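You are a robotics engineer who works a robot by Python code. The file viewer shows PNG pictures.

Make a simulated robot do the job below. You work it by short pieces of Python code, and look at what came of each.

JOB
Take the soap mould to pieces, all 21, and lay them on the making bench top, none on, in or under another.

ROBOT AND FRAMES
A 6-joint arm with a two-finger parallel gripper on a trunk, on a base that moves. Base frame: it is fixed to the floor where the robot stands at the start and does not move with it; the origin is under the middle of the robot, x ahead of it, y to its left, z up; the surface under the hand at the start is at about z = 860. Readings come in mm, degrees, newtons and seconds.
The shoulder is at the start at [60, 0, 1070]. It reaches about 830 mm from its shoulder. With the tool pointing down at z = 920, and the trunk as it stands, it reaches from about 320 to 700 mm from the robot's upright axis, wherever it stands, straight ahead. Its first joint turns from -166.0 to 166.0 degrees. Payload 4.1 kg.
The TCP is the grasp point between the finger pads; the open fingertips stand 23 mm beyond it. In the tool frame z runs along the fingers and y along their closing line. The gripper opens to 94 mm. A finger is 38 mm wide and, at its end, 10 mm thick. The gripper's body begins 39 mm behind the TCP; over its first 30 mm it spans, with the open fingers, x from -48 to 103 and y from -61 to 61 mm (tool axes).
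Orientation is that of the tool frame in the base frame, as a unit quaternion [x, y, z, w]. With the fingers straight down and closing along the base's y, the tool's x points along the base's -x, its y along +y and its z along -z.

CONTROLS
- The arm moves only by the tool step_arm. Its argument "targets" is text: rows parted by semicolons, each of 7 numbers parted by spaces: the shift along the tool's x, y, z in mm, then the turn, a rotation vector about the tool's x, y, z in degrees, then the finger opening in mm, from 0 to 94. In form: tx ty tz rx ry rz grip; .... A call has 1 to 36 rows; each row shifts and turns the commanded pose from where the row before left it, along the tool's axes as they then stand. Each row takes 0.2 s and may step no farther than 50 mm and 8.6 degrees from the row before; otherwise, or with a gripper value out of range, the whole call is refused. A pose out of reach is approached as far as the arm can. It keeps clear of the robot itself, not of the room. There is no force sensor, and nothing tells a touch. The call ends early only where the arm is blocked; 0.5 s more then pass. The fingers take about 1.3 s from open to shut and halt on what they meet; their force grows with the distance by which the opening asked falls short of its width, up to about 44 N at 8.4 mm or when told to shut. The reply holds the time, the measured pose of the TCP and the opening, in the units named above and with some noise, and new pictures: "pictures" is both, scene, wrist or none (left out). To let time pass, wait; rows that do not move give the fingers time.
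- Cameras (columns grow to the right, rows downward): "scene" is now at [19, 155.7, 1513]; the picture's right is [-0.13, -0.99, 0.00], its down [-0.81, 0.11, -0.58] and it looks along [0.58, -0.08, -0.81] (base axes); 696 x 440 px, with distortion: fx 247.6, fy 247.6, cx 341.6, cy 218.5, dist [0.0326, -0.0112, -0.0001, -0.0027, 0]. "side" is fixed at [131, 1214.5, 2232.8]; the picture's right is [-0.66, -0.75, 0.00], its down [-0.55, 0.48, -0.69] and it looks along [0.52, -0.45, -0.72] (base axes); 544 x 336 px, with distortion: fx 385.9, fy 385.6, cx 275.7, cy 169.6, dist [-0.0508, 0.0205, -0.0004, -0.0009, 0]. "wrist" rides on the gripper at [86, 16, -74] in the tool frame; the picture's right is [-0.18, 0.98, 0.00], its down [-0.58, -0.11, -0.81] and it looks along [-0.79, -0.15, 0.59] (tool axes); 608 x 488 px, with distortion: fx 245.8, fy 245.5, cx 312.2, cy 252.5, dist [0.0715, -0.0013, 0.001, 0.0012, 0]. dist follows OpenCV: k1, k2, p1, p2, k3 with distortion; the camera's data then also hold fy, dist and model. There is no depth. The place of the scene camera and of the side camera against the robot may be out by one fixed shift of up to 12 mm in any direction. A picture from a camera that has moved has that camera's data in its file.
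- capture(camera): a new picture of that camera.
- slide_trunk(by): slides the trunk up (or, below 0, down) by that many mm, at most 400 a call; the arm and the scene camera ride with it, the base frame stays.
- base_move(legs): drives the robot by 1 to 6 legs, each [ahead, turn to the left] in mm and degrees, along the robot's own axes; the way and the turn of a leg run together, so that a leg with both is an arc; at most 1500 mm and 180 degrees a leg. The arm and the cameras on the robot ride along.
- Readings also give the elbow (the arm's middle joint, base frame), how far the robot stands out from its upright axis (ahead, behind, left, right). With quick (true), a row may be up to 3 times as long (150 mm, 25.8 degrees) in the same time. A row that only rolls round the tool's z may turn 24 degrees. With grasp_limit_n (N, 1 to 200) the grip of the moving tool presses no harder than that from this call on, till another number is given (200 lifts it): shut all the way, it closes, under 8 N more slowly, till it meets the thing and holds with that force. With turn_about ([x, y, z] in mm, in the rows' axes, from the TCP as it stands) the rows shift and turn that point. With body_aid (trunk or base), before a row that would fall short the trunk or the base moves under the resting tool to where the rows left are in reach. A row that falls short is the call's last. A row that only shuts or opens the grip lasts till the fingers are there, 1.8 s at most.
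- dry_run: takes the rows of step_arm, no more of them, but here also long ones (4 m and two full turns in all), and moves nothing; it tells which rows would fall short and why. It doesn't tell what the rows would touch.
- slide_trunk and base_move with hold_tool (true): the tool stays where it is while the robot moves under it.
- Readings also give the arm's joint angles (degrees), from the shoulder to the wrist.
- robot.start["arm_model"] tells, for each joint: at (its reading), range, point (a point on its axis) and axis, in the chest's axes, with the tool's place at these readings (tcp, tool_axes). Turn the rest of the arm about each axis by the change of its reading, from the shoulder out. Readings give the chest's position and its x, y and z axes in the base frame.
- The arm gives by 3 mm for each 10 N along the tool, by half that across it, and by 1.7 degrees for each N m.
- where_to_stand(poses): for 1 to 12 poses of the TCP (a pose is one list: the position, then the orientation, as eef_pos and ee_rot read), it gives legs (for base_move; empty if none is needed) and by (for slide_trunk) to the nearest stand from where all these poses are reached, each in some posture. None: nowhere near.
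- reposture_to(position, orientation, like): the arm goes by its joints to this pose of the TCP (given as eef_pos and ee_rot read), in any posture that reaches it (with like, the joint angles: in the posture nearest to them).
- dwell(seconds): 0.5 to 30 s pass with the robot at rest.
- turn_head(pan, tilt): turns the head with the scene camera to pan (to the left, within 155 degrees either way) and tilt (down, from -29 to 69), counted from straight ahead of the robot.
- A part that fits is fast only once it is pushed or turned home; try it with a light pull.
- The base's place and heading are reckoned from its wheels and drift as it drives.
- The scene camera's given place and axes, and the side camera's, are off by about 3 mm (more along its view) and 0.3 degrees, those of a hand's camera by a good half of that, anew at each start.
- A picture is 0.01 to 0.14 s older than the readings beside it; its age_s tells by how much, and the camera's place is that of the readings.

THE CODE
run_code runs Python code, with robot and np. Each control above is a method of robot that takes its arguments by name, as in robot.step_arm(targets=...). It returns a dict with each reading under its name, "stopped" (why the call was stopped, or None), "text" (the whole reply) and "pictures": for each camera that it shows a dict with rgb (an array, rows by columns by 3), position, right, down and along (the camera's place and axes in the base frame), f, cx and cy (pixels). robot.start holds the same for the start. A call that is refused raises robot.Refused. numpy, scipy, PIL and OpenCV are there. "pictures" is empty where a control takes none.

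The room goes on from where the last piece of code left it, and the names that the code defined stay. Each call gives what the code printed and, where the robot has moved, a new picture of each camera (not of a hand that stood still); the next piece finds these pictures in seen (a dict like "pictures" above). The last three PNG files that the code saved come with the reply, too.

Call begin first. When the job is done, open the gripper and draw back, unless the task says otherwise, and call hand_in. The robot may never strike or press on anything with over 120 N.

Request:
begin()

```text
The code runs in /workdir/runs/start0.
time: 0.0
eef_pos: [429.7, 17.0, 1134.9]
ee_rot: [0.0, 1.0, 0.0, 0.0]
width: 94.2
joint angles: [-2.7, 0.4, 0.0, 107.6, 0.0, 72.0, 2.7]
elbow: [97.9, -0.3, 1382.7]
trunk travel left (down, up): [-500.0, 90.0]
robot x, y, heading: [0.2, 0.8, -0.1]
stands out: [478.0, 255.0, 276.0, 268.0]
chest position: [-0.7, 0.3, 1071.3]
chest axes: [[1.0, 0.0, 0.0], [0.0, 1.0, -0.0001], [0.0, 0.0001, 1.0]]
head pan, tilt: [-7.7, 54.4]
at 0 s; pictures: scene, wrist, side
```

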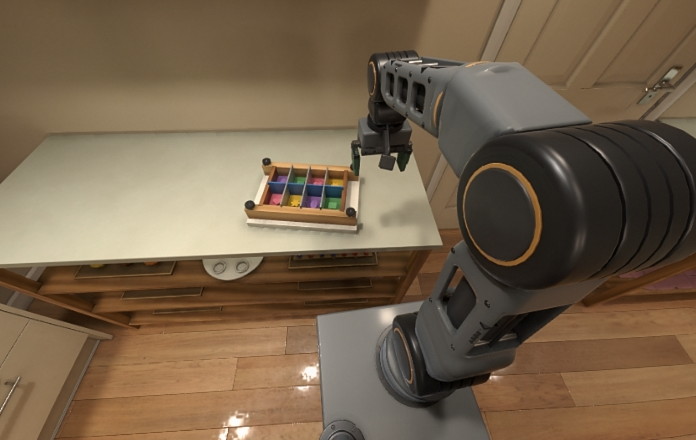

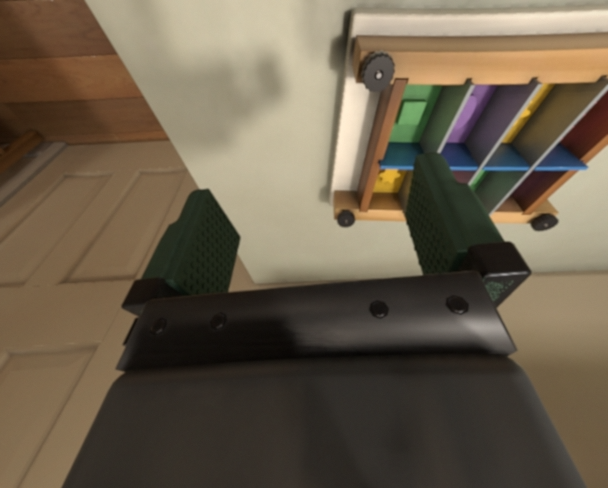

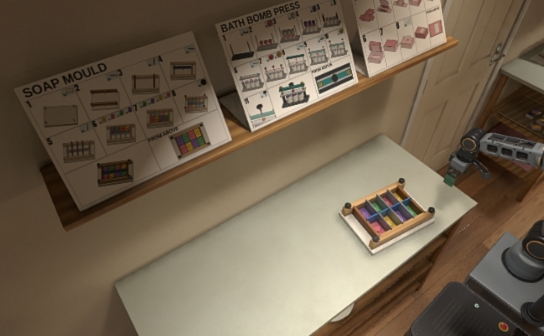

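```python
import cv2, json
from PIL import Image
print(robot.start.keys())
for k,v in robot.start.items():
    if k not in('pictures','text'): print(k, v)
for k,v in robot.start['pictures'].items():
    print(k,{a:b for a,b in v.items() if a!='rgb'})
def save(img,name,box=None,s=1):
    if isinstance(img,dict): img=img['rgb']
    im=Image.fromarray(np.asarray(img).astype(np.uint8))
    if box: im=im.crop(box)
    if s!=1: im=im.resize((int(im.width*s),int(im.height*s)),Image.LANCZOS)
    im.save(name)
P=robot.start['pictures']
save(P['side'],'a.png',(0,20,250,230),5)
save(P['scene'],'b.png',(230,140,380,245),7)
save(P['side'],'c.png',(325,160,450,265),8)
```

```text
dict_keys(['stopped', 'text', 'time', 'eef_pos', 'ee_rot', 'width', 'joint angles', 'elbow', 'trunk travel left (down, up)', 'robot x, y, heading', 'stands out', 'chest position', 'chest axes', 'head pan, tilt', 'pictures', 'arm_model'])
stopped None
time 0.0
eef_pos [429.7, 17.0, 1134.9]
ee_rot [0.0, 1.0, 0.0, 0.0]
width 94.2
joint angles [-2.7, 0.4, 0.0, 107.6, 0.0, 72.0, 2.7]
elbow [97.9, -0.3, 1382.7]
trunk travel left (down, up) [-500.0, 90.0]
robot x, y, heading [0.2, 0.8, -0.1]
stands out [478.0, 255.0, 276.0, 268.0]
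chest position [-0.7, 0.3, 1071.3]
chest axes [[1.0, 0.0, 0.0], [0.0, 1.0, -0.0001], [0.0, 0.0001, 1.0]]
head pan, tilt [-7.7, 54.4]
arm_model {'at': [-2.65, 0.42, 0.0, 107.62, 0.0, 71.96, 2.66], 'range': [[-164.0, 164.0], [-84.0, 118.0], [0.0, 0.0], [2.0, 147.0], [-164.0, 164.0], [-115.0, 115.0], [-172.0, 172.0]], 'point': [[60.0, -0.1, -160.8], [60.0, -0.1, 0.1], [60.7, 0.0, 93.7], [98.5, 1.7, 312.0], [212.1, 7.0, 313.0], [429.6, 17.0, 242.1], [429.6, 17.0, 172.1]], 'axis': [[0.0, 0.0001, -1.0], [-0.0463, 0.9989, 0.0001], [0.0, 0.0, 0.0], [-0.0463, 0.9989, 0.0001], [0.9498, 0.044, -0.3097], [-0.0463, 0.9989, 0.0], [0.0, 0.0, -1.0]], 'slides': [False, False, False, False, False, False, False], 'tcp': [429.6, 17.0, 65.1], 'tool_axes': [[-1.0, 0.0001, 0.0], [0.0001, 1.0, 0.0], [0.0, 0.0, -1.0]]}
scene {'position': array([  19. ,  155.7, 1513. ]), 'right': array([-1.347e-01, -9.909e-01,  1.000e-04]), 'down': array([-0.8059,  0.1096, -0.5818]), 'along': array([ 0.5765, -0.0784, -0.8133]), 'f': 247.6, 'cx': 341.6, 'cy': 218.5, 'fy': 247.6, 'dist': array([ 0.0326, -0.0112, -0.0001, -0.0027,  0.    ]), 'model': 'radial', 'age_s': 0.051}
wrist {'position': array([ 342.1,   32.5, 1209.8]), 'right': array([ 1.844e-01,  9.829e-01, -7.000e-04]), 'down': array([ 0.5811, -0.1083,  0.8066]), 'along': array([ 0.7927, -0.1492, -0.5911]), 'f': 245.8, 'cx': 312.2, 'cy': 252.5, 'fy': 245.5, 'dist': array([ 0.0715, -0.0013,  0.001 ,  0.0012,  0.    ]), 'model': 'radial', 'age_s': 0.035}
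side {'position': array([ 131. , 1214.5, 2232.8]), 'right': array([-0.6579, -0.7531,  0.    ]), 'down': array([-0.5453,  0.4764, -0.6897]), 'along': array([ 0.5194, -0.4538, -0.7241]), 'f': 385.9, 'cx': 275.7, 'cy': 169.6, 'fy': 385.6, 'dist': array([-0.0508,  0.0205, -0.0004, -0.0009,  0.    ]), 'model': 'radial', 'age_s': 0.04}
at 0 s; pictures: a.png, b.png, c.png
```

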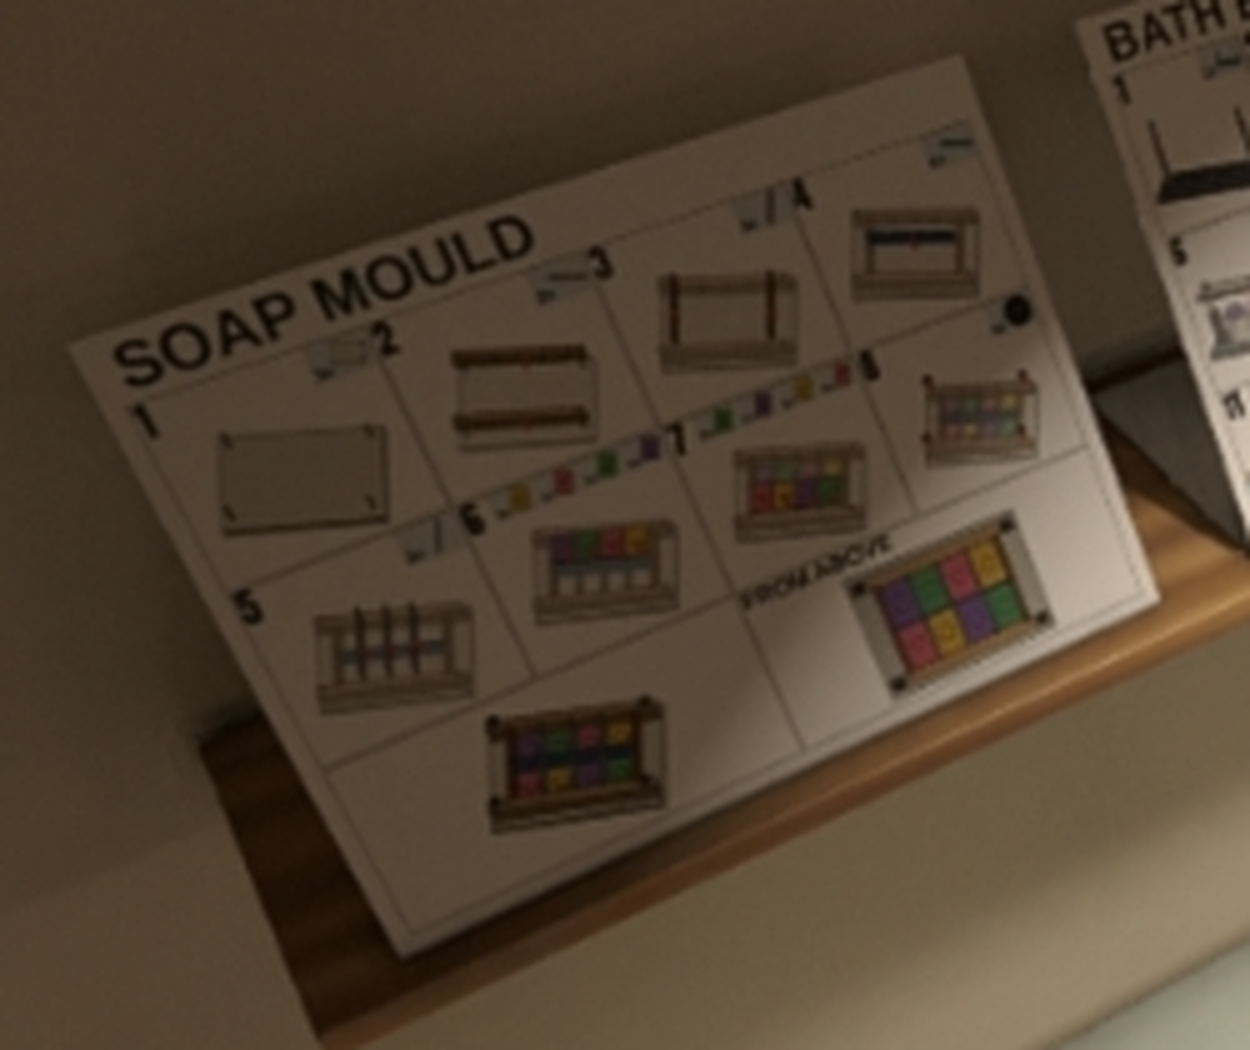

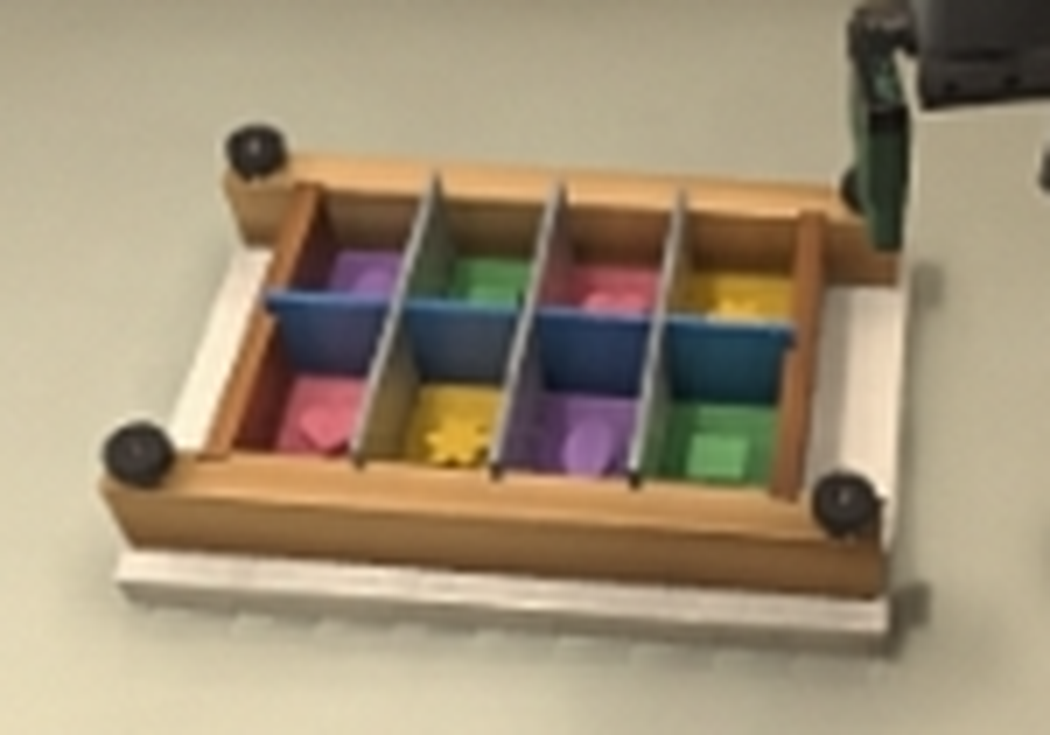

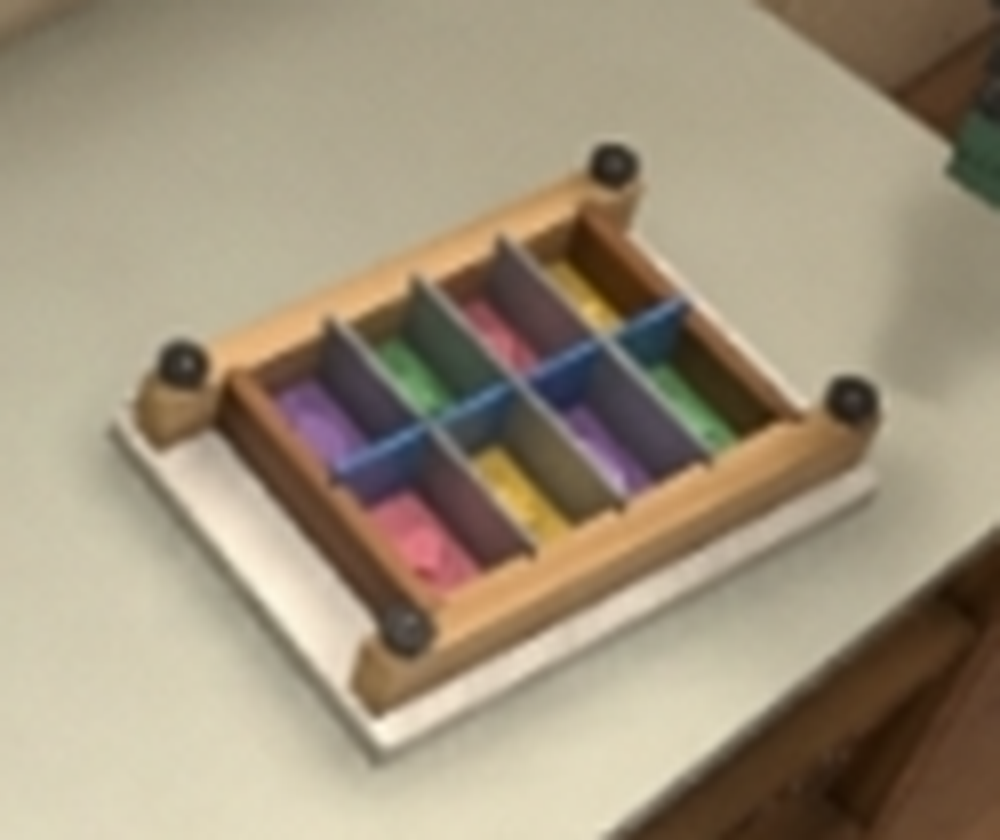

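```python
r=robot.turn_head(pan=45,tilt=-5)
print(r['text'])
save(r['pictures']['scene'],'a.png',None,2)
r=robot.turn_head(pan=35,tilt=45)
save(r['pictures']['scene'],'b.png',None,2)
HS0=r['pictures']['scene']
```

```text
time: 1.7
eef_pos: [429.7, 17.0, 1134.9]
ee_rot: [0.0, 1.0, 0.0, 0.0]
width: 94.2
joint angles: [-2.7, 0.4, 0.0, 107.6, 0.0, 72.0, 2.7]
elbow: [97.9, -0.3, 1382.7]
trunk travel left (down, up): [-500.0, 90.0]
robot x, y, heading: [0.2, 0.8, -0.1]
stands out: [478.0, 255.0, 308.0, 268.0]
chest position: [-0.7, 0.3, 1071.3]
chest axes: [[1.0, 0.0, 0.0], [0.0, 1.0, -0.0001], [0.0, 0.0001, 1.0]]
head pan, tilt: [45.0, -5.0]
at 3 s; pictures: scene, wrist, side, a.png, b.png
```

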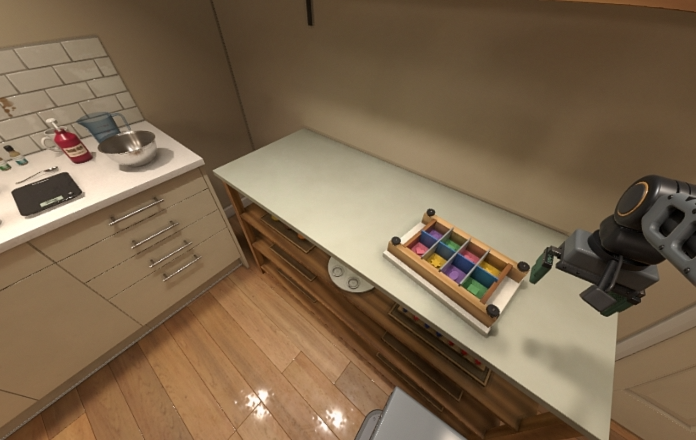

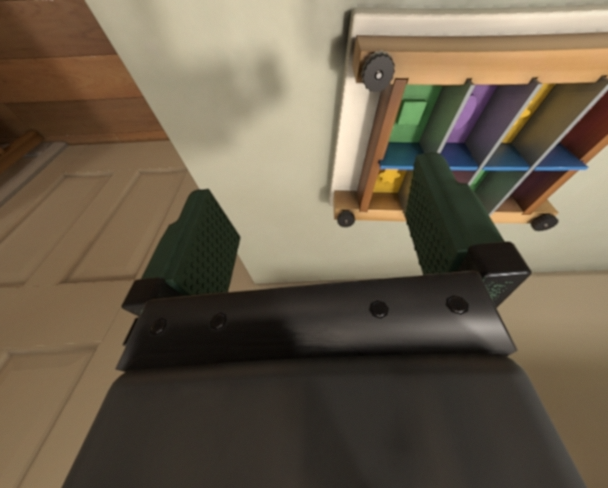

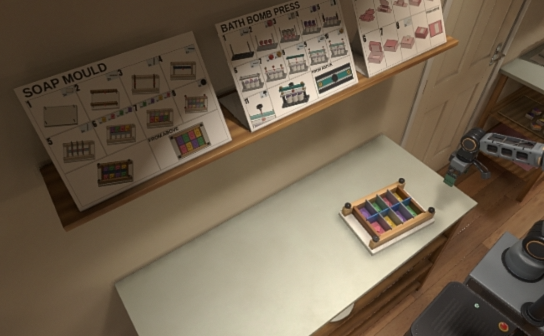

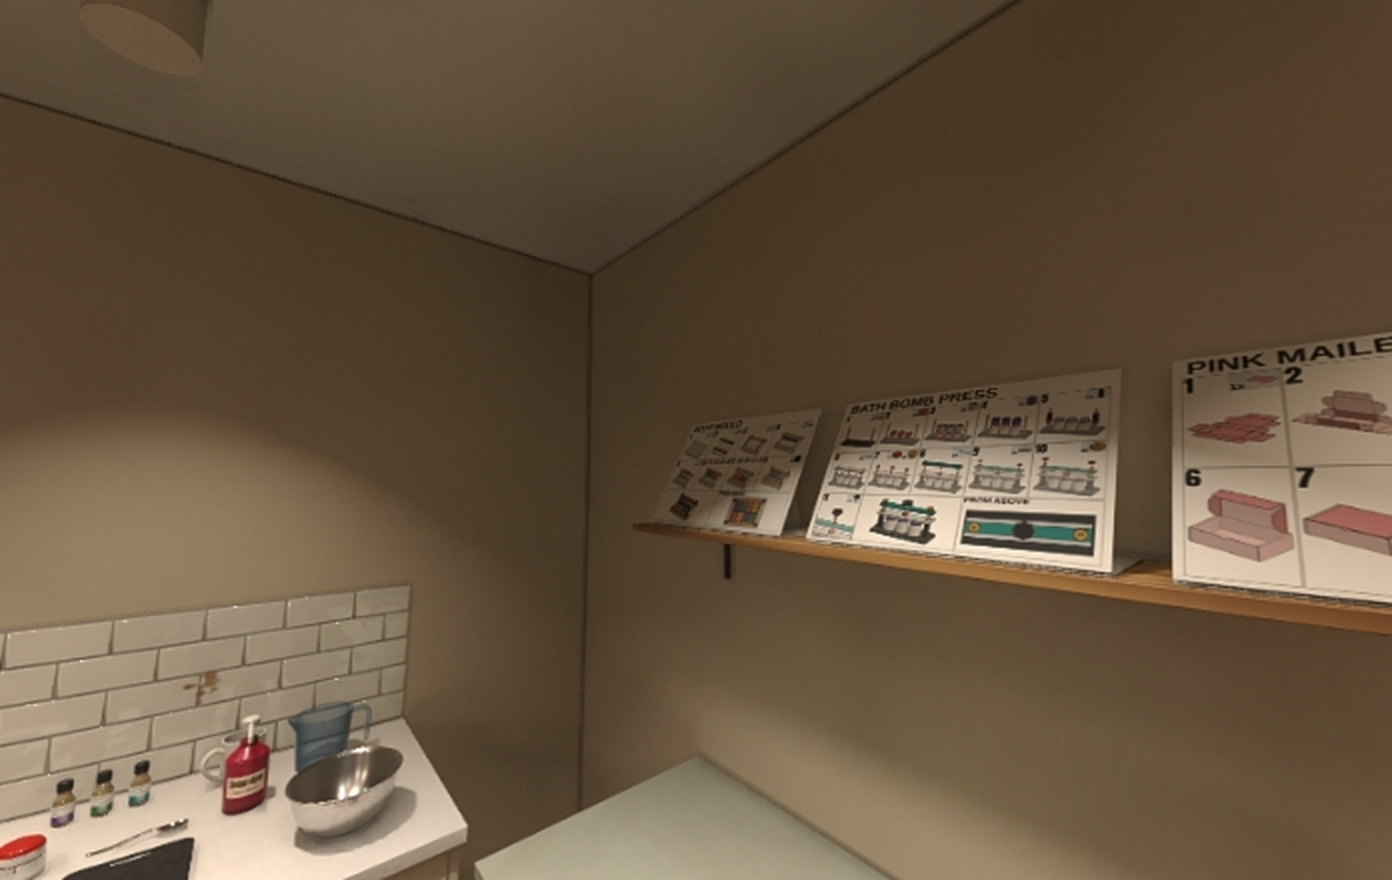

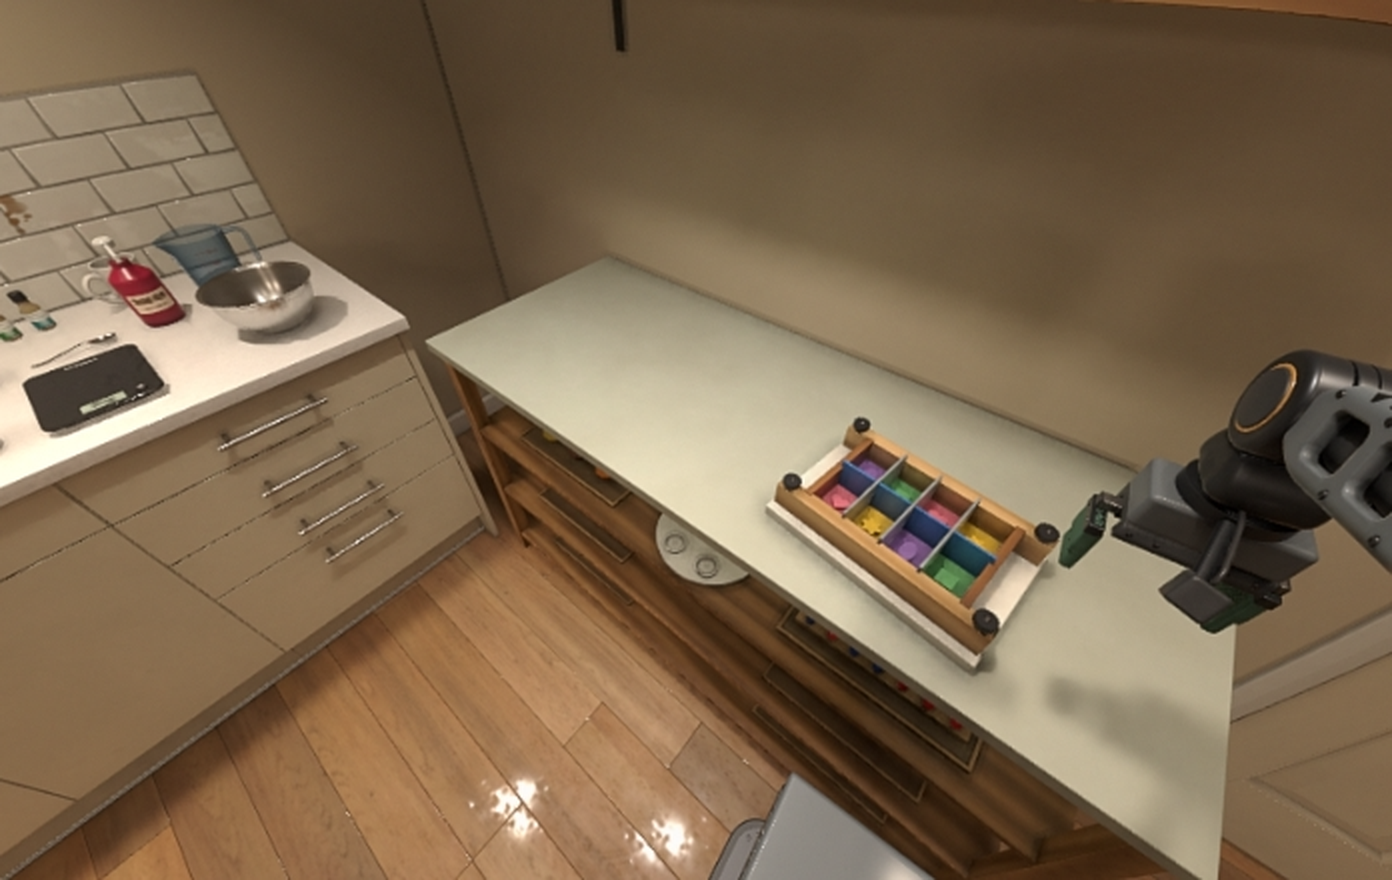

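```python
from scipy.spatial.transform import Rotation as Rot
from scipy.optimize import least_squares
np.set_printoptions(precision=2,suppress=True,linewidth=160)
def KM(c): return np.array([[c['f'],0,c['cx']],[0,c['fy'],c['cy']],[0,0,1.]])
def RC(c):
    R=np.array([c['right'],c['down'],c['along']],float)
    u,_,vt=np.linalg.svd(R); return u@vt
def ray(c,uv):
    p=cv2.undistortPointsIter(np.array([[uv]],float),KM(c),np.array(c['dist'],float),None,None,(3,50,1e-9))[0,0]
    d=RC(c).T@np.array([p[0],p[1],1.]); return d/np.linalg.norm(d)
def onz(c,uv,z):
    d=ray(c,uv); o=np.array(c['position'],float); return o+d*(z-o[2])/d[2]
def proj(c,X):
    X=np.atleast_2d(np.array(X,float)); Y=(X-c['position'])@RC(c).T
    x=Y[:,0]/Y[:,2]; y=Y[:,1]/Y[:,2]; k1,k2,p1,p2,k3=c['dist']; r2=x*x+y*y
    g=1+k1*r2+k2*r2**2+k3*r2**3
    xd=x*g+2*p1*x*y+p2*(r2+2*x*x); yd=y*g+p1*(r2+2*y*y)+2*p2*x*y
    return np.stack([c['f']*xd+c['cx'],c['fy']*yd+c['cy']],1)
def tri(obs):
    A=np.zeros((3,3));b=np.zeros(3)
    for c,uv in obs:
        d=ray(c,uv);M=np.eye(3)-np.outer(d,d);A+=M;b+=M@np.array(c['position'],float)
    X=np.linalg.solve(A,b)
    return X,[float(np.round(np.linalg.norm(proj(c,X)[0]-uv),2)) for c,uv in obs]
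S0=P['scene'];W0=P['wrist'];D0=P['side']
for n,uv in dict(fl=(427/2,342/2),bl=(609/2,256/2),fr=(1218/2,878/2)).items(): print(n,onz(HS0,uv,860))
for n,uv in dict(fr=(443,245),bl=(48,133),f=(0,264),b=(350,128)).items(): print(n,onz(S0,uv,860))
for n,uv in dict(fr=(477,203),br=(384,133),bl=(115,283)).items(): print(n,onz(D0,uv,860))
print('nuts')
print(tri([(S0,(230+846/7,140+497/7)),(W0,(378,72)),(D0,(325+853/8,160+398/8))]))
print(tri([(S0,(230+257/7,140+148/7)),(W0,(544,222)),(D0,(325+183/8,160+360/8))]))
print(tri([(S0,(230+139/7,140+449/7)),(D0,(325+408/8,160+628/8))]))
print(tri([(W0,(346,218)),(D0,(325+614/8,160+162/8))]))
print(seen['scene']['position'])
```

```text
fl [ 477.26 1269.4   860.  ]
bl [1062.62 1221.32  860.  ]
fr [ 358.23 -196.57  860.  ]
fr [ 343.83 -196.17  860.  ]
bl [1076.21 1234.8   860.  ]
f [ 454.94 1055.74  860.  ]
b [958.31  -9.46 860.  ]
fr [ 346.54 -203.28  860.  ]
br [ 935.52 -269.4   860.  ]
bl [1067.68 1222.03  860.  ]
nuts
(array([439.85,  72.09, 951.46]), [0.13, 3.6, 0.64])
(array([690.87, 317.68, 945.27]), [0.25, 3.55, 1.31])
(array([508.25, 358.51, 947.01]), [0.34, 0.25])
(array([624.19,  30.28, 947.11]), [3.76, 1.26])
[  13.7  218.  1527.1]
at 3 s; pictures: none, as the robot has not moved
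```

```python
import time
r=robot.turn_head(pan=20,tilt=69); A1=r['pictures']['scene']; save(A1,'a.png',None,2)
r=robot.turn_head(pan=90,tilt=60); A2=r['pictures']['scene']; save(A2,'b.png',None,2)
r=robot.turn_head(pan=150,tilt=50); A3=r['pictures']['scene']; save(A3,'c.png',None,2)
r=robot.turn_head(pan=-150,tilt=45); print(r['text'])
```

```text
time: 12.6
eef_pos: [429.7, 17.0, 1134.9]
ee_rot: [0.0, 1.0, 0.0, 0.0]
width: 94.2
joint angles: [-2.7, 0.4, 0.0, 107.6, 0.0, 72.0, 2.7]
elbow: [97.9, -0.3, 1382.7]
trunk travel left (down, up): [-500.0, 90.0]
robot x, y, heading: [0.2, 0.8, -0.1]
stands out: [478.0, 255.0, 268.0, 268.0]
chest position: [-0.7, 0.3, 1071.3]
chest axes: [[1.0, 0.0, 0.0], [0.0, 1.0, -0.0001], [0.0, 0.0001, 1.0]]
head pan, tilt: [-149.9, 44.9]
at 13 s; pictures: scene, wrist, side, a.png, b.png, c.png
```

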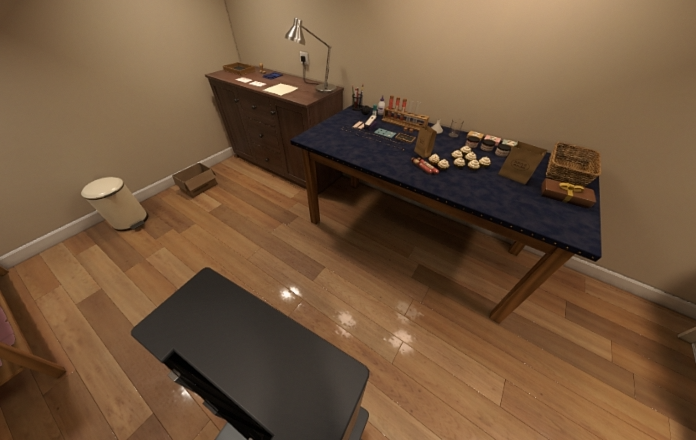

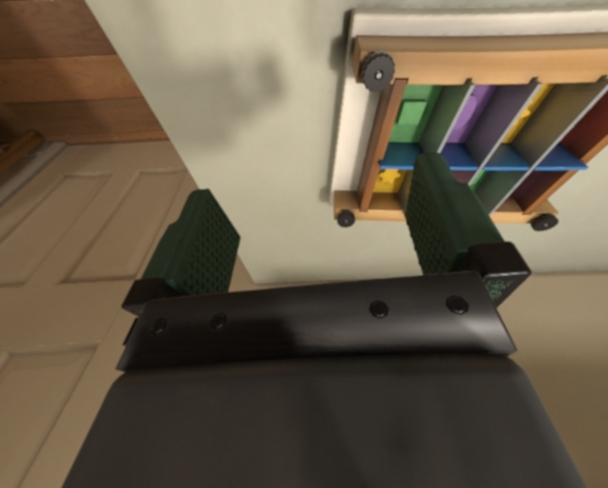

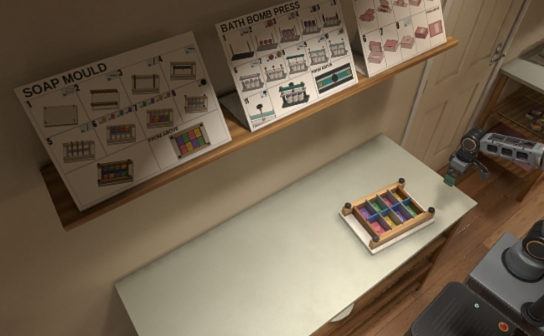

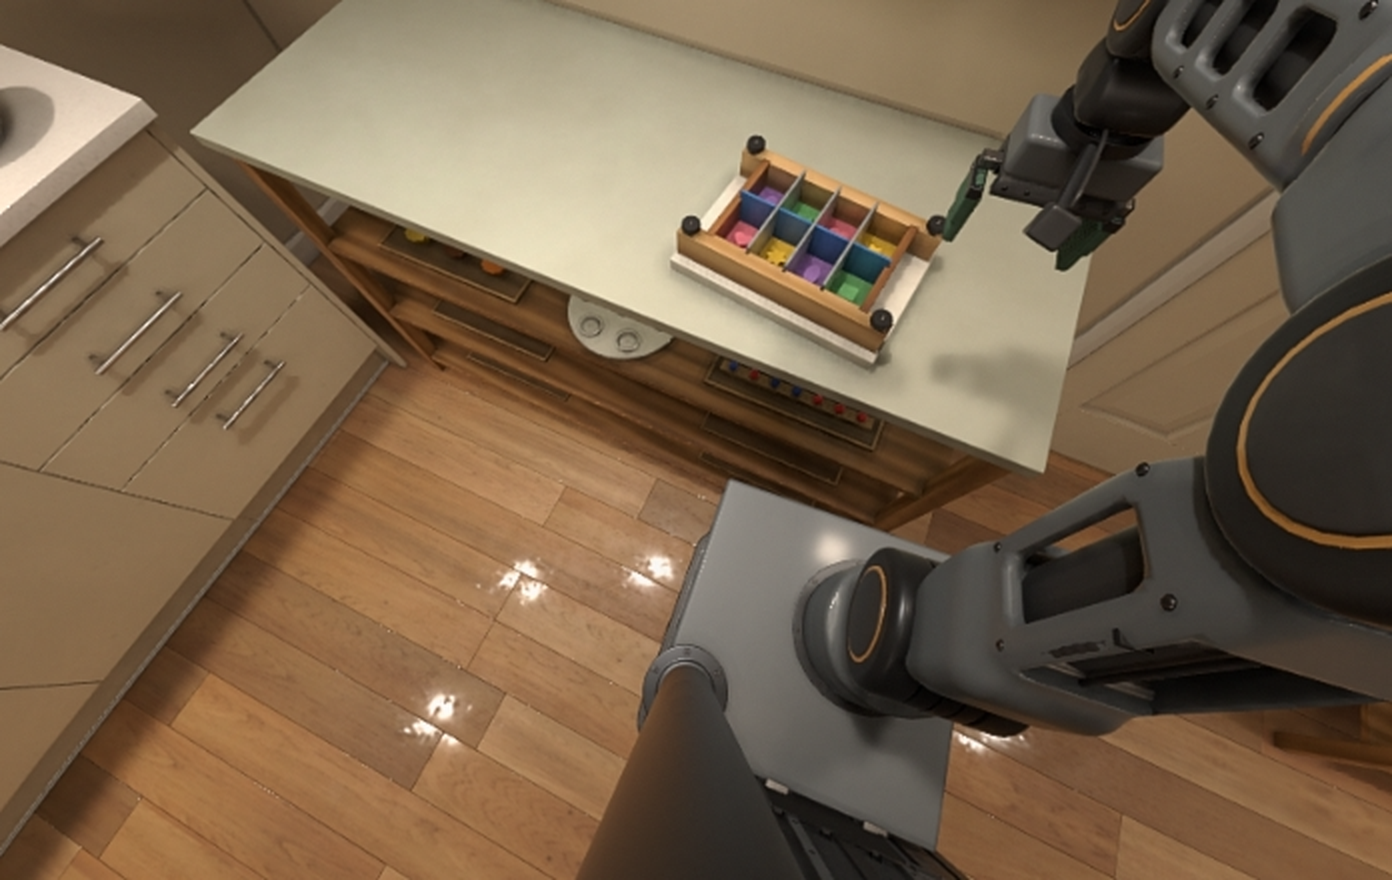

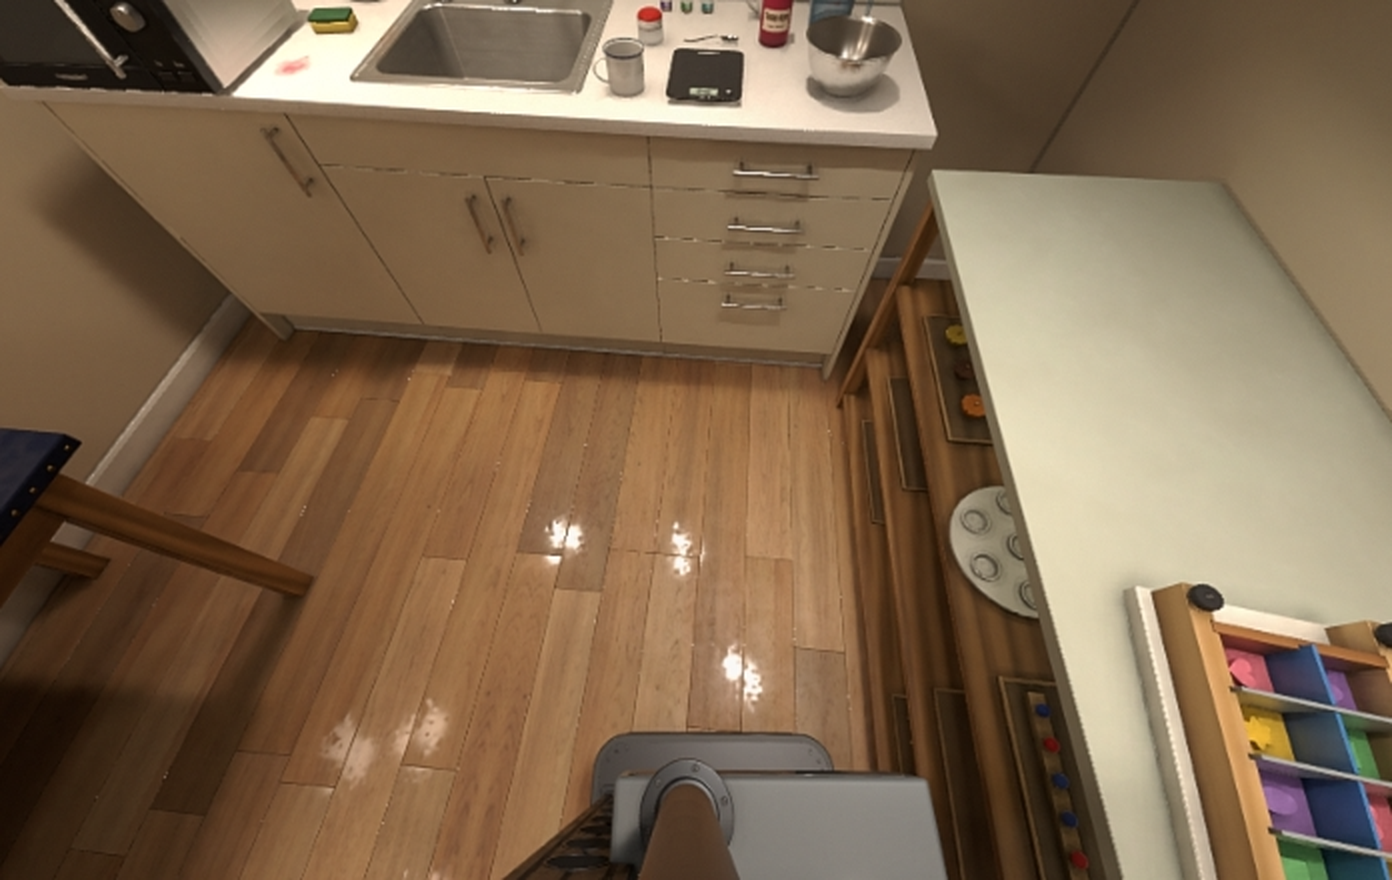

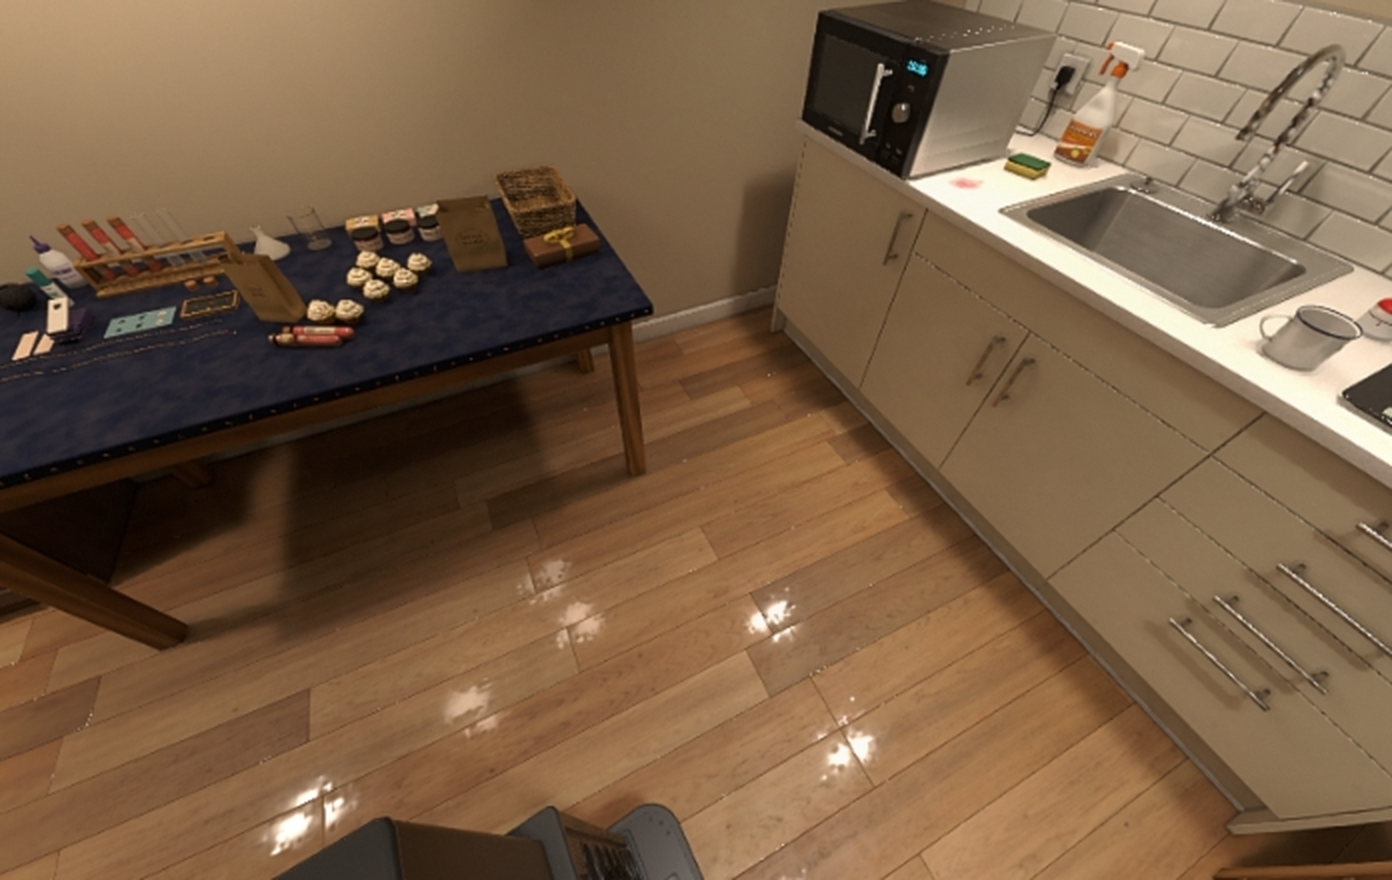

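```python
print('plate',tri([(A1,(730/2,480/2)),(A2,(927/2,778/2)),(S0,(317,315)),(D0,(470,273))]))
for z in (150,250,300): print(z,onz(A2,(832/2,760/2),z),onz(A2,(594/2,770/2),z),onz(A2,(710/2,733/2),z))
print('legs',onz(A2,(840/2,405/2),0),onz(A1,(880/2,528/2),0))
for uv in [(932,170),(1120,880),(1040,600)]: print(onz(A2,(uv[0]/2,uv[1]/2),860))
for uv in [(192,131),(1044,470)]: print(onz(A1,(uv[0]/2,uv[1]/2),860))
print('table',onz(A3,(652/2,308/2),760),onz(A3,(635/2,472/2),0))
r=robot.turn_head(pan=45,tilt=-5);A4=r['pictures']['scene']
print('shelf',tri([(A4,(633/2,525/2)),(D0,(66,228))]))
r=robot.turn_head(pan=20,tilt=50)
print(robot.where_to_stand(poses=[[691,318,960,0,1,0,0],[624,30,960,0,1,0,0],[440,72,960,0,1,0,0],[600,800,900,0,1,0,0]])['text'])
```

```text
plate (array([177.93, 192.83, 916.61]), [1.25, 2.95, 0.81, 0.71])
150 [280.35 175.17 150.  ] [-259.62  156.89  150.  ] [  3.65 226.63 150.  ]
250 [255.24 179.9  250.  ] [-244.9   162.96  250.  ] [ -1.05 227.56 250.  ]
300 [242.69 182.26 300.  ] [-237.53  165.99  300.  ] [ -3.4  228.02 300.  ]
legs [ 511.24 1247.03    0.  ] [ 469.7  -273.26    0.  ]
[ 476.99 1278.94  860.  ]
[370.31 111.72 860.  ]
[388.02 377.64 860.  ]
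[ 476.34 1270.46  860.  ]
[ 348.79 -196.33  860.  ]
table [-1097.61   672.01   760.  ] [-1179.34   600.67     0.  ]
shelf (array([ 837.74, 1244.5 , 1497.93]), [0.07, 0.14])
legs: None
by: None
at 17 s; pictures: scene, wrist, side
```

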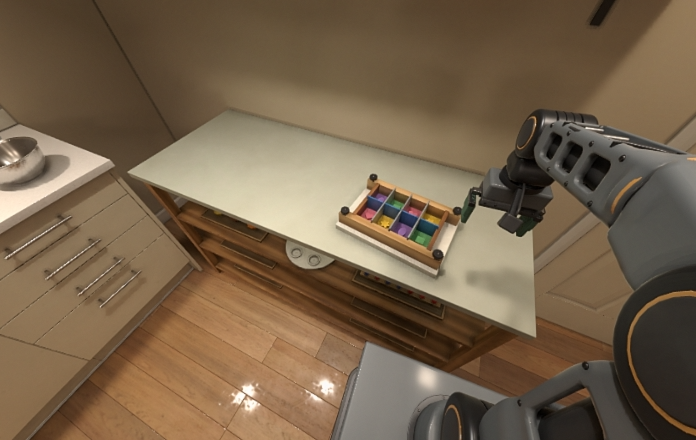

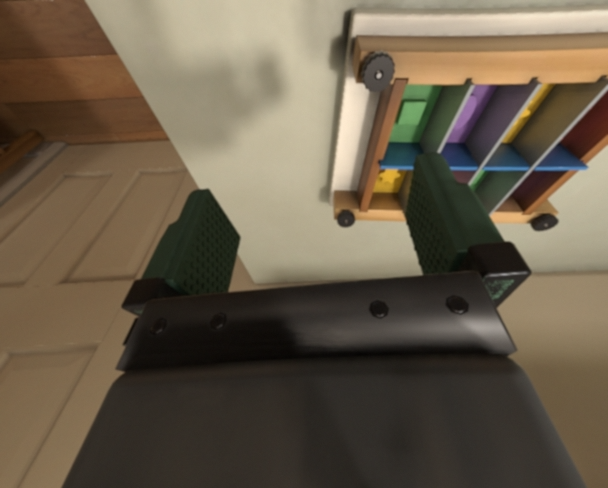

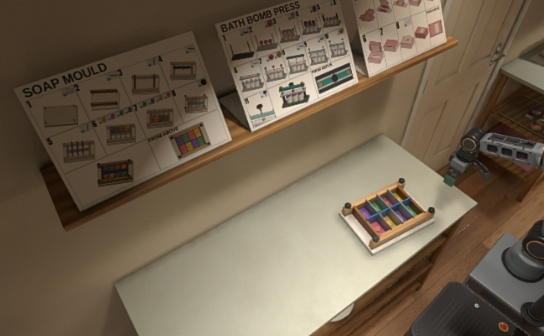

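```python
r=robot.base_move(legs=[[-60,0],[0,85],[425,0],[0,-90],[60,0]])
print(r['text'])
r=robot.turn_head(pan=30,tilt=69); A1=r['pictures']['scene']; save(A1,'a.png',None,2)
```

```text
time: 28.5
eef_pos: [475.1, 405.3, 1134.6]
ee_rot: [0.036, 0.999, 0.0, -0.001]
width: 94.2
joint angles: [-2.7, 0.4, 0.0, 107.7, 0.0, 71.9, 2.7]
elbow: [143.1, 412.0, 1381.9]
trunk travel left (down, up): [-500.0, 90.0]
robot x, y, heading: [44.1, 421.5, -4.3]
stands out: [480.0, 264.0, 300.0, 268.0]
chest position: [44.9, 418.0, 1069.6]
chest axes: [[0.9975, -0.0708, -0.002], [0.0708, 0.9975, -0.0001], [0.002, -0.0001, 1.0]]
head pan, tilt: [19.9, 50.0]
at 30 s; pictures: scene, wrist, side, a.png
```

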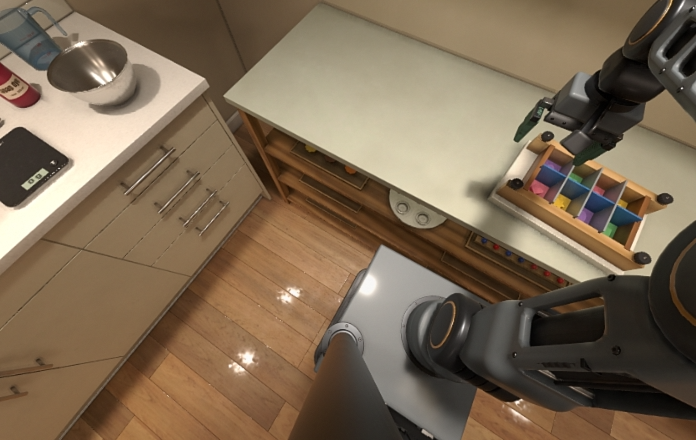

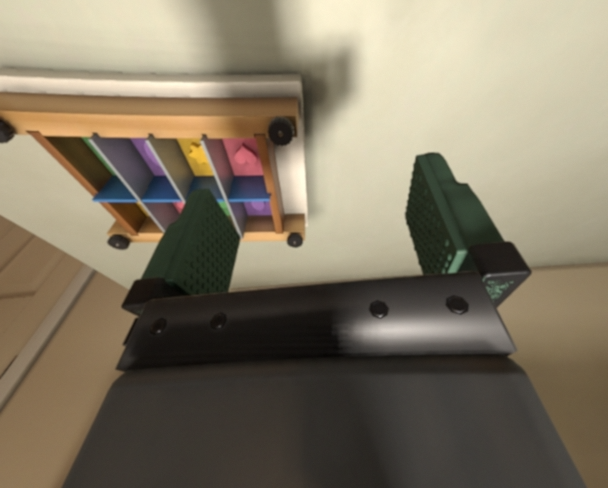

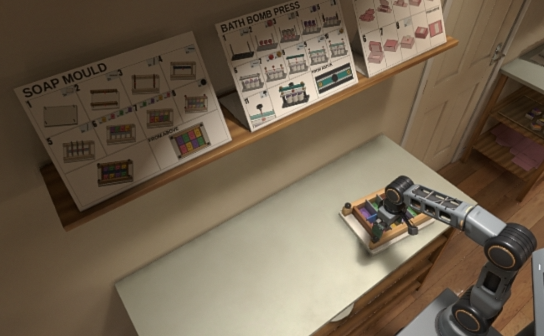

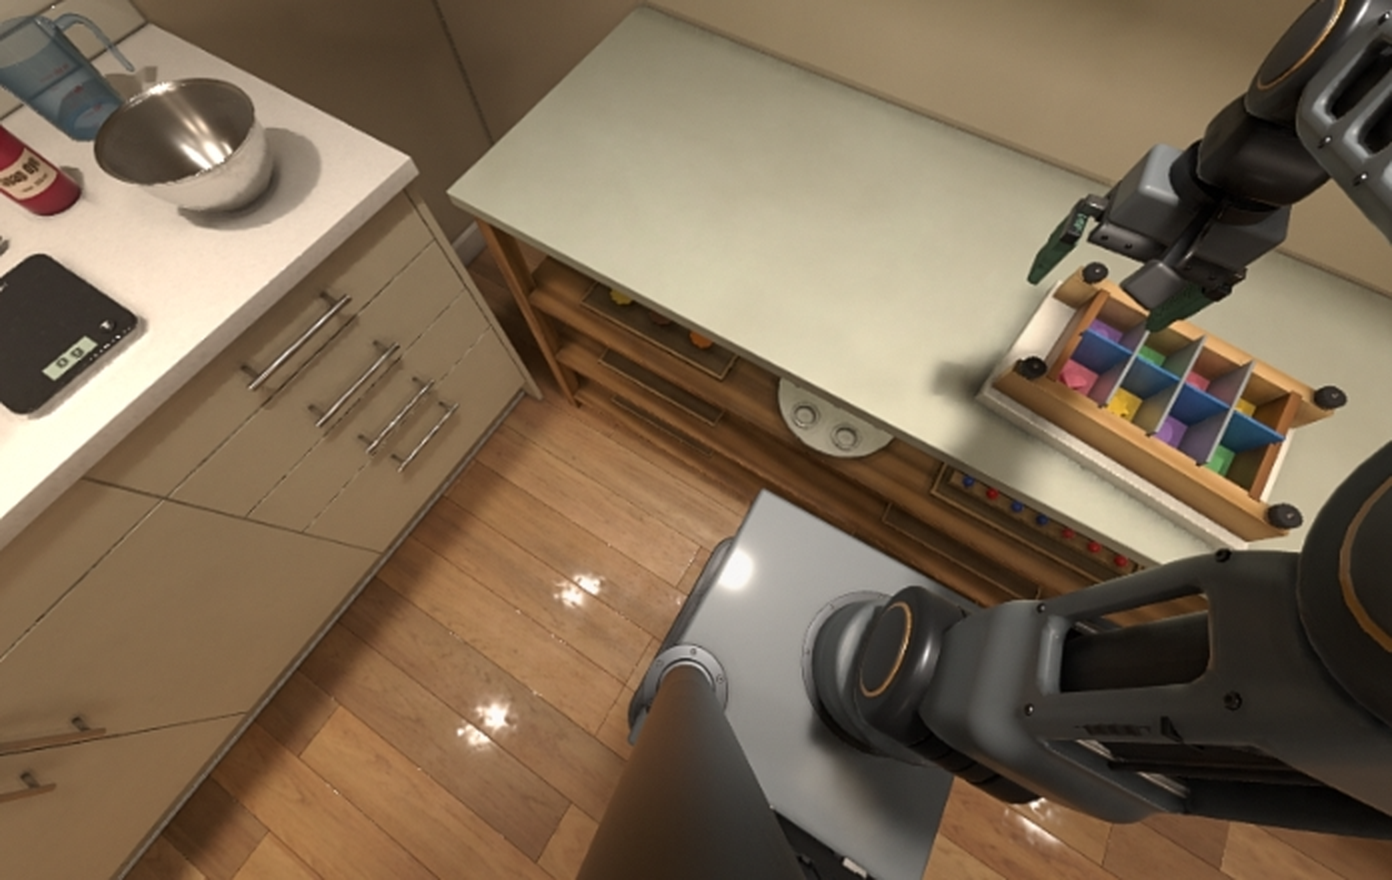

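```python
for uv in [(448,191),(1140,572),(900,437)]: print(onz(A1,(uv[0]/2,uv[1]/2),860))
for uv in [(1030,366),(1095,272),(1330,397),(1285,516)]: print(onz(A1,(uv[0]/2,uv[1]/2),948))
r=robot.base_move(legs=[[55,0]])
print(r['text'])
r=robot.turn_head(pan=-10,tilt=55)
print(r['text'])
```

```text
[ 494.68 1269.28  860.  ]
[356.98 140.02 860.  ]
[400.72 455.73 860.  ]
[513.82 361.83 948.  ]
[694.95 315.29 948.  ]
[628.41  28.88 948.  ]
[446.69  71.35 948.  ]
time: 30.5
eef_pos: [530.1, 401.9, 1133.3]
ee_rot: [0.036, 0.999, 0.0, -0.002]
width: 94.2
joint angles: [-2.7, 0.5, 0.0, 107.7, 0.0, 71.9, 2.7]
elbow: [197.3, 410.3, 1381.5]
trunk travel left (down, up): [-500.0, 90.0]
robot x, y, heading: [99.3, 412.9, -3.9]
stands out: [480.0, 259.0, 298.0, 268.0]
chest position: [101.5, 415.4, 1068.5]
chest axes: [[0.9975, -0.0712, -0.0022], [0.0712, 0.9975, -0.0001], [0.0022, -0.0001, 1.0]]
head pan, tilt: [30.1, 68.8]
time: 32.0
eef_pos: [527.9, 401.9, 1134.9]
ee_rot: [0.036, 0.999, 0.0, 0.001]
width: 94.2
joint angles: [-2.7, 0.4, 0.0, 107.7, 0.0, 71.9, 2.7]
elbow: [197.3, 410.3, 1381.5]
trunk travel left (down, up): [-500.0, 90.0]
robot x, y, heading: [99.7, 412.9, -3.9]
stands out: [477.0, 260.0, 276.0, 268.0]
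chest position: [100.2, 414.7, 1069.2]
chest axes: [[0.9975, -0.0711, 0.0], [0.0711, 0.9975, -0.0001], [0.0, 0.0001, 1.0]]
head pan, tilt: [-9.9, 55.0]
at 32 s; pictures: scene, wrist, side
```

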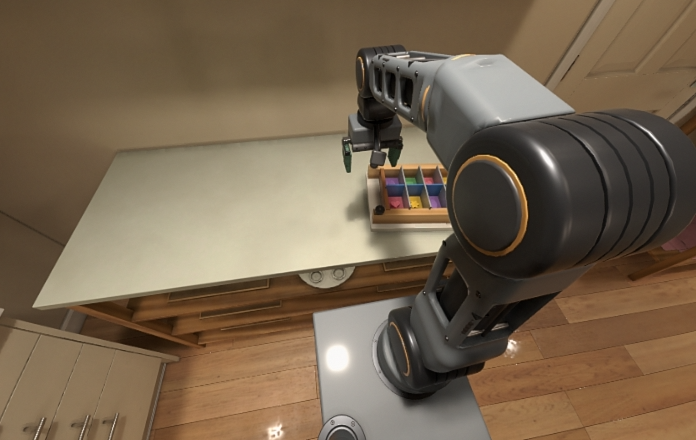

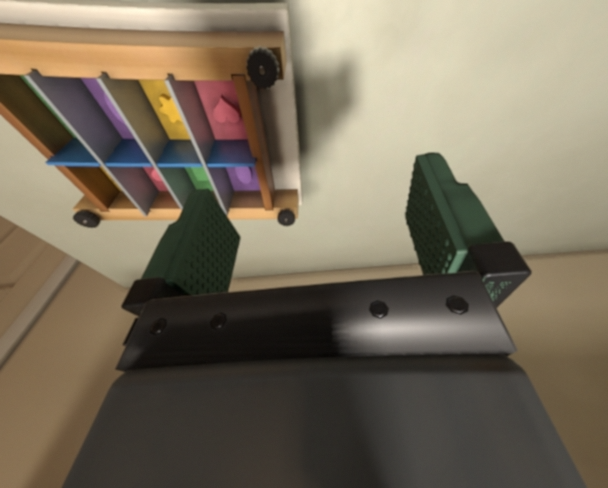

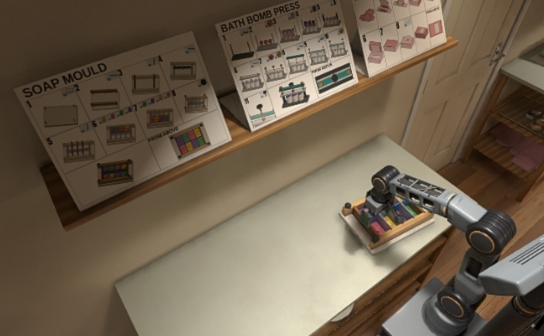

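```python
R0=np.diag([-1.,1,-1])
def Rz(a): return Rot.from_euler('z',a,degrees=True).as_matrix()
def Rx(a): return Rot.from_euler('x',a,degrees=True).as_matrix()
def Ry(a): return Rot.from_euler('y',a,degrees=True).as_matrix()
def RT(yaw,pitch=0,roll=0): return Rz(yaw)@R0@Ry(pitch)@Rx(roll)   # pitch about tool y, roll about tool x
ST={}
def upd(r):
    ST['r']=r; ST['p']=np.array(r['eef_pos'],float); ST['R']=Rot.from_quat(r['ee_rot']).as_matrix(); ST['w']=r['width']; ST['q']=r['joint angles']
def sync():
    ST['cp']=ST['p'].copy(); ST['cR']=ST['R'].copy()
upd(r); sync(); ST['g']=94
def yawof(R):
    M=R@R0; return np.degrees(np.arctan2(M[1,0]-M[0,1],M[0,0]+M[1,1]))
def mkrows(wps,v,w,p=None,R=None,g=None):
    p=ST['cp'].copy() if p is None else p; R=ST['cR'].copy() if R is None else R; g=ST['g'] if g is None else g
    rows=[]
    for wp in wps:
        p1=p if wp[0] is None else np.array(wp[0],float); R1=R if len(wp)<2 or wp[1] is None else wp[1]
        g1=g if len(wp)<3 or wp[2] is None else wp[2]
        vv=v if len(wp)<4 else wp[3]
        rv=Rot.from_matrix(R.T@R1).as_rotvec()
        n=max(1,int(np.ceil(np.linalg.norm(p1-p)/vv-1e-6)),int(np.ceil(np.degrees(np.linalg.norm(rv))/w-1e-6)))
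        d=(p1-p)/n; dR=Rot.from_rotvec(rv/n).as_matrix()
        for i in range(n):
            t=R.T@d; p=p+d; R=R@dR
            rows.append((list(t)+list(np.degrees(rv/n))+[g1],p.copy(),R.copy()))
        g=g1
    return rows
def txt(rows): return '; '.join(' '.join('%.4f'%x for x in r[0]) for r in rows)
class Stop(Exception): pass
def status():
    R=ST['R']; e=np.degrees(Rot.from_matrix(ST['cR'].T@R).as_rotvec())
    return 'p %s yaw %.1f w %.1f | err %s rot %s | q %s'%(ST['p'],yawof(R),ST['w'],ST['p']-ST['cp'],e,ST['q'])
def path(wps,v=30,w=8,pics='none',quiet=False,**kw):
    rows=mkrows(wps,v,w)
    for i in range(0,len(rows),36):
        ch=rows[i:i+36]
        r=robot.step_arm(targets=txt(ch),pictures=pics if i+36>=len(rows) else 'none',**kw)
        upd(r); ST['cp']=ch[-1][1]; ST['cR']=ch[-1][2]; ST['g']=ch[-1][0][6]
        if r['stopped']:
            print('STOPPED',r['text']); print(status()); sync(); raise Stop(r['stopped'])
    if not quiet: print(status())
    return r
def go(p=None,R=None,g=None,**kw): return path([(p,R,g)],**kw)
def dry(wps):
    rows=mkrows(wps,1e9,170); return robot.dry_run(targets=txt(rows))['text']
def grip(g,**kw): return go(None,None,g,**kw)
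def cap(cam='wrist'):
    r=robot.capture(camera=cam); 
    if 'eef_pos' in r: upd(r)
    c=dict(r['pictures'][cam]); c['tp']=ST['p'].copy(); c['tR']=ST['R'].copy(); c['w']=ST['w']; return c
print(status())
r=go([500,220,1100],RT(-13.4,20))
print(r['text'])
V=[cap()]
save(V[-1],'a.png',None,2)
print(V[-1]['position'],V[-1]['along'],status())
```

```text
p [ 527.9  401.9 1134.9] yaw -4.1 w 94.2 | err [0. 0. 0.] rot [0. 0. 0.] | q [-2.7, 0.4, 0.0, 107.7, 0.0, 71.9, 2.7]
p [ 500.5  220.3 1099.9] yaw -13.5 w 94.2 | err [ 0.5  0.3 -0.1] rot [-0.32  0.1   0.07] | q [23.1, 16.7, 0.0, 95.4, -4.5, 87.6, -12.7]
time: 33.8
eef_pos: [500.5, 220.3, 1099.9]
ee_rot: [0.116, 0.978, 0.023, -0.173]
width: 94.2
joint angles: [23.1, 16.7, 0.0, 95.4, -4.5, 87.6, -12.7]
elbow: [270.1, 354.7, 1363.3]
joints allow a turn about the tool's z of: [180.0, -160.0]
trunk travel left (down, up): [-500.0, 90.0]
robot x, y, heading: [99.8, 412.9, -3.9]
stands out: [532.0, 260.0, 276.0, 268.0]
chest position: [100.0, 414.9, 1069.2]
chest axes: [[0.9975, -0.0711, 0.0003], [0.0711, 0.9975, -0.0003], [-0.0003, 0.0003, 1.0]]
head pan, tilt: [-9.9, 55.0]
[ 449.2  248.9 1200.2] [ 0.49 -0.27 -0.83] p [ 500.5  220.3 1099.9] yaw -13.5 w 94.2 | err [ 0.5  0.3 -0.1] rot [-0.32  0.1   0.07] | q [23.1, 16.7, 0.0, 95.4, -4.5, 87.6, -12.7]
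at 34 s; pictures: scene, wrist, side, a.png
```

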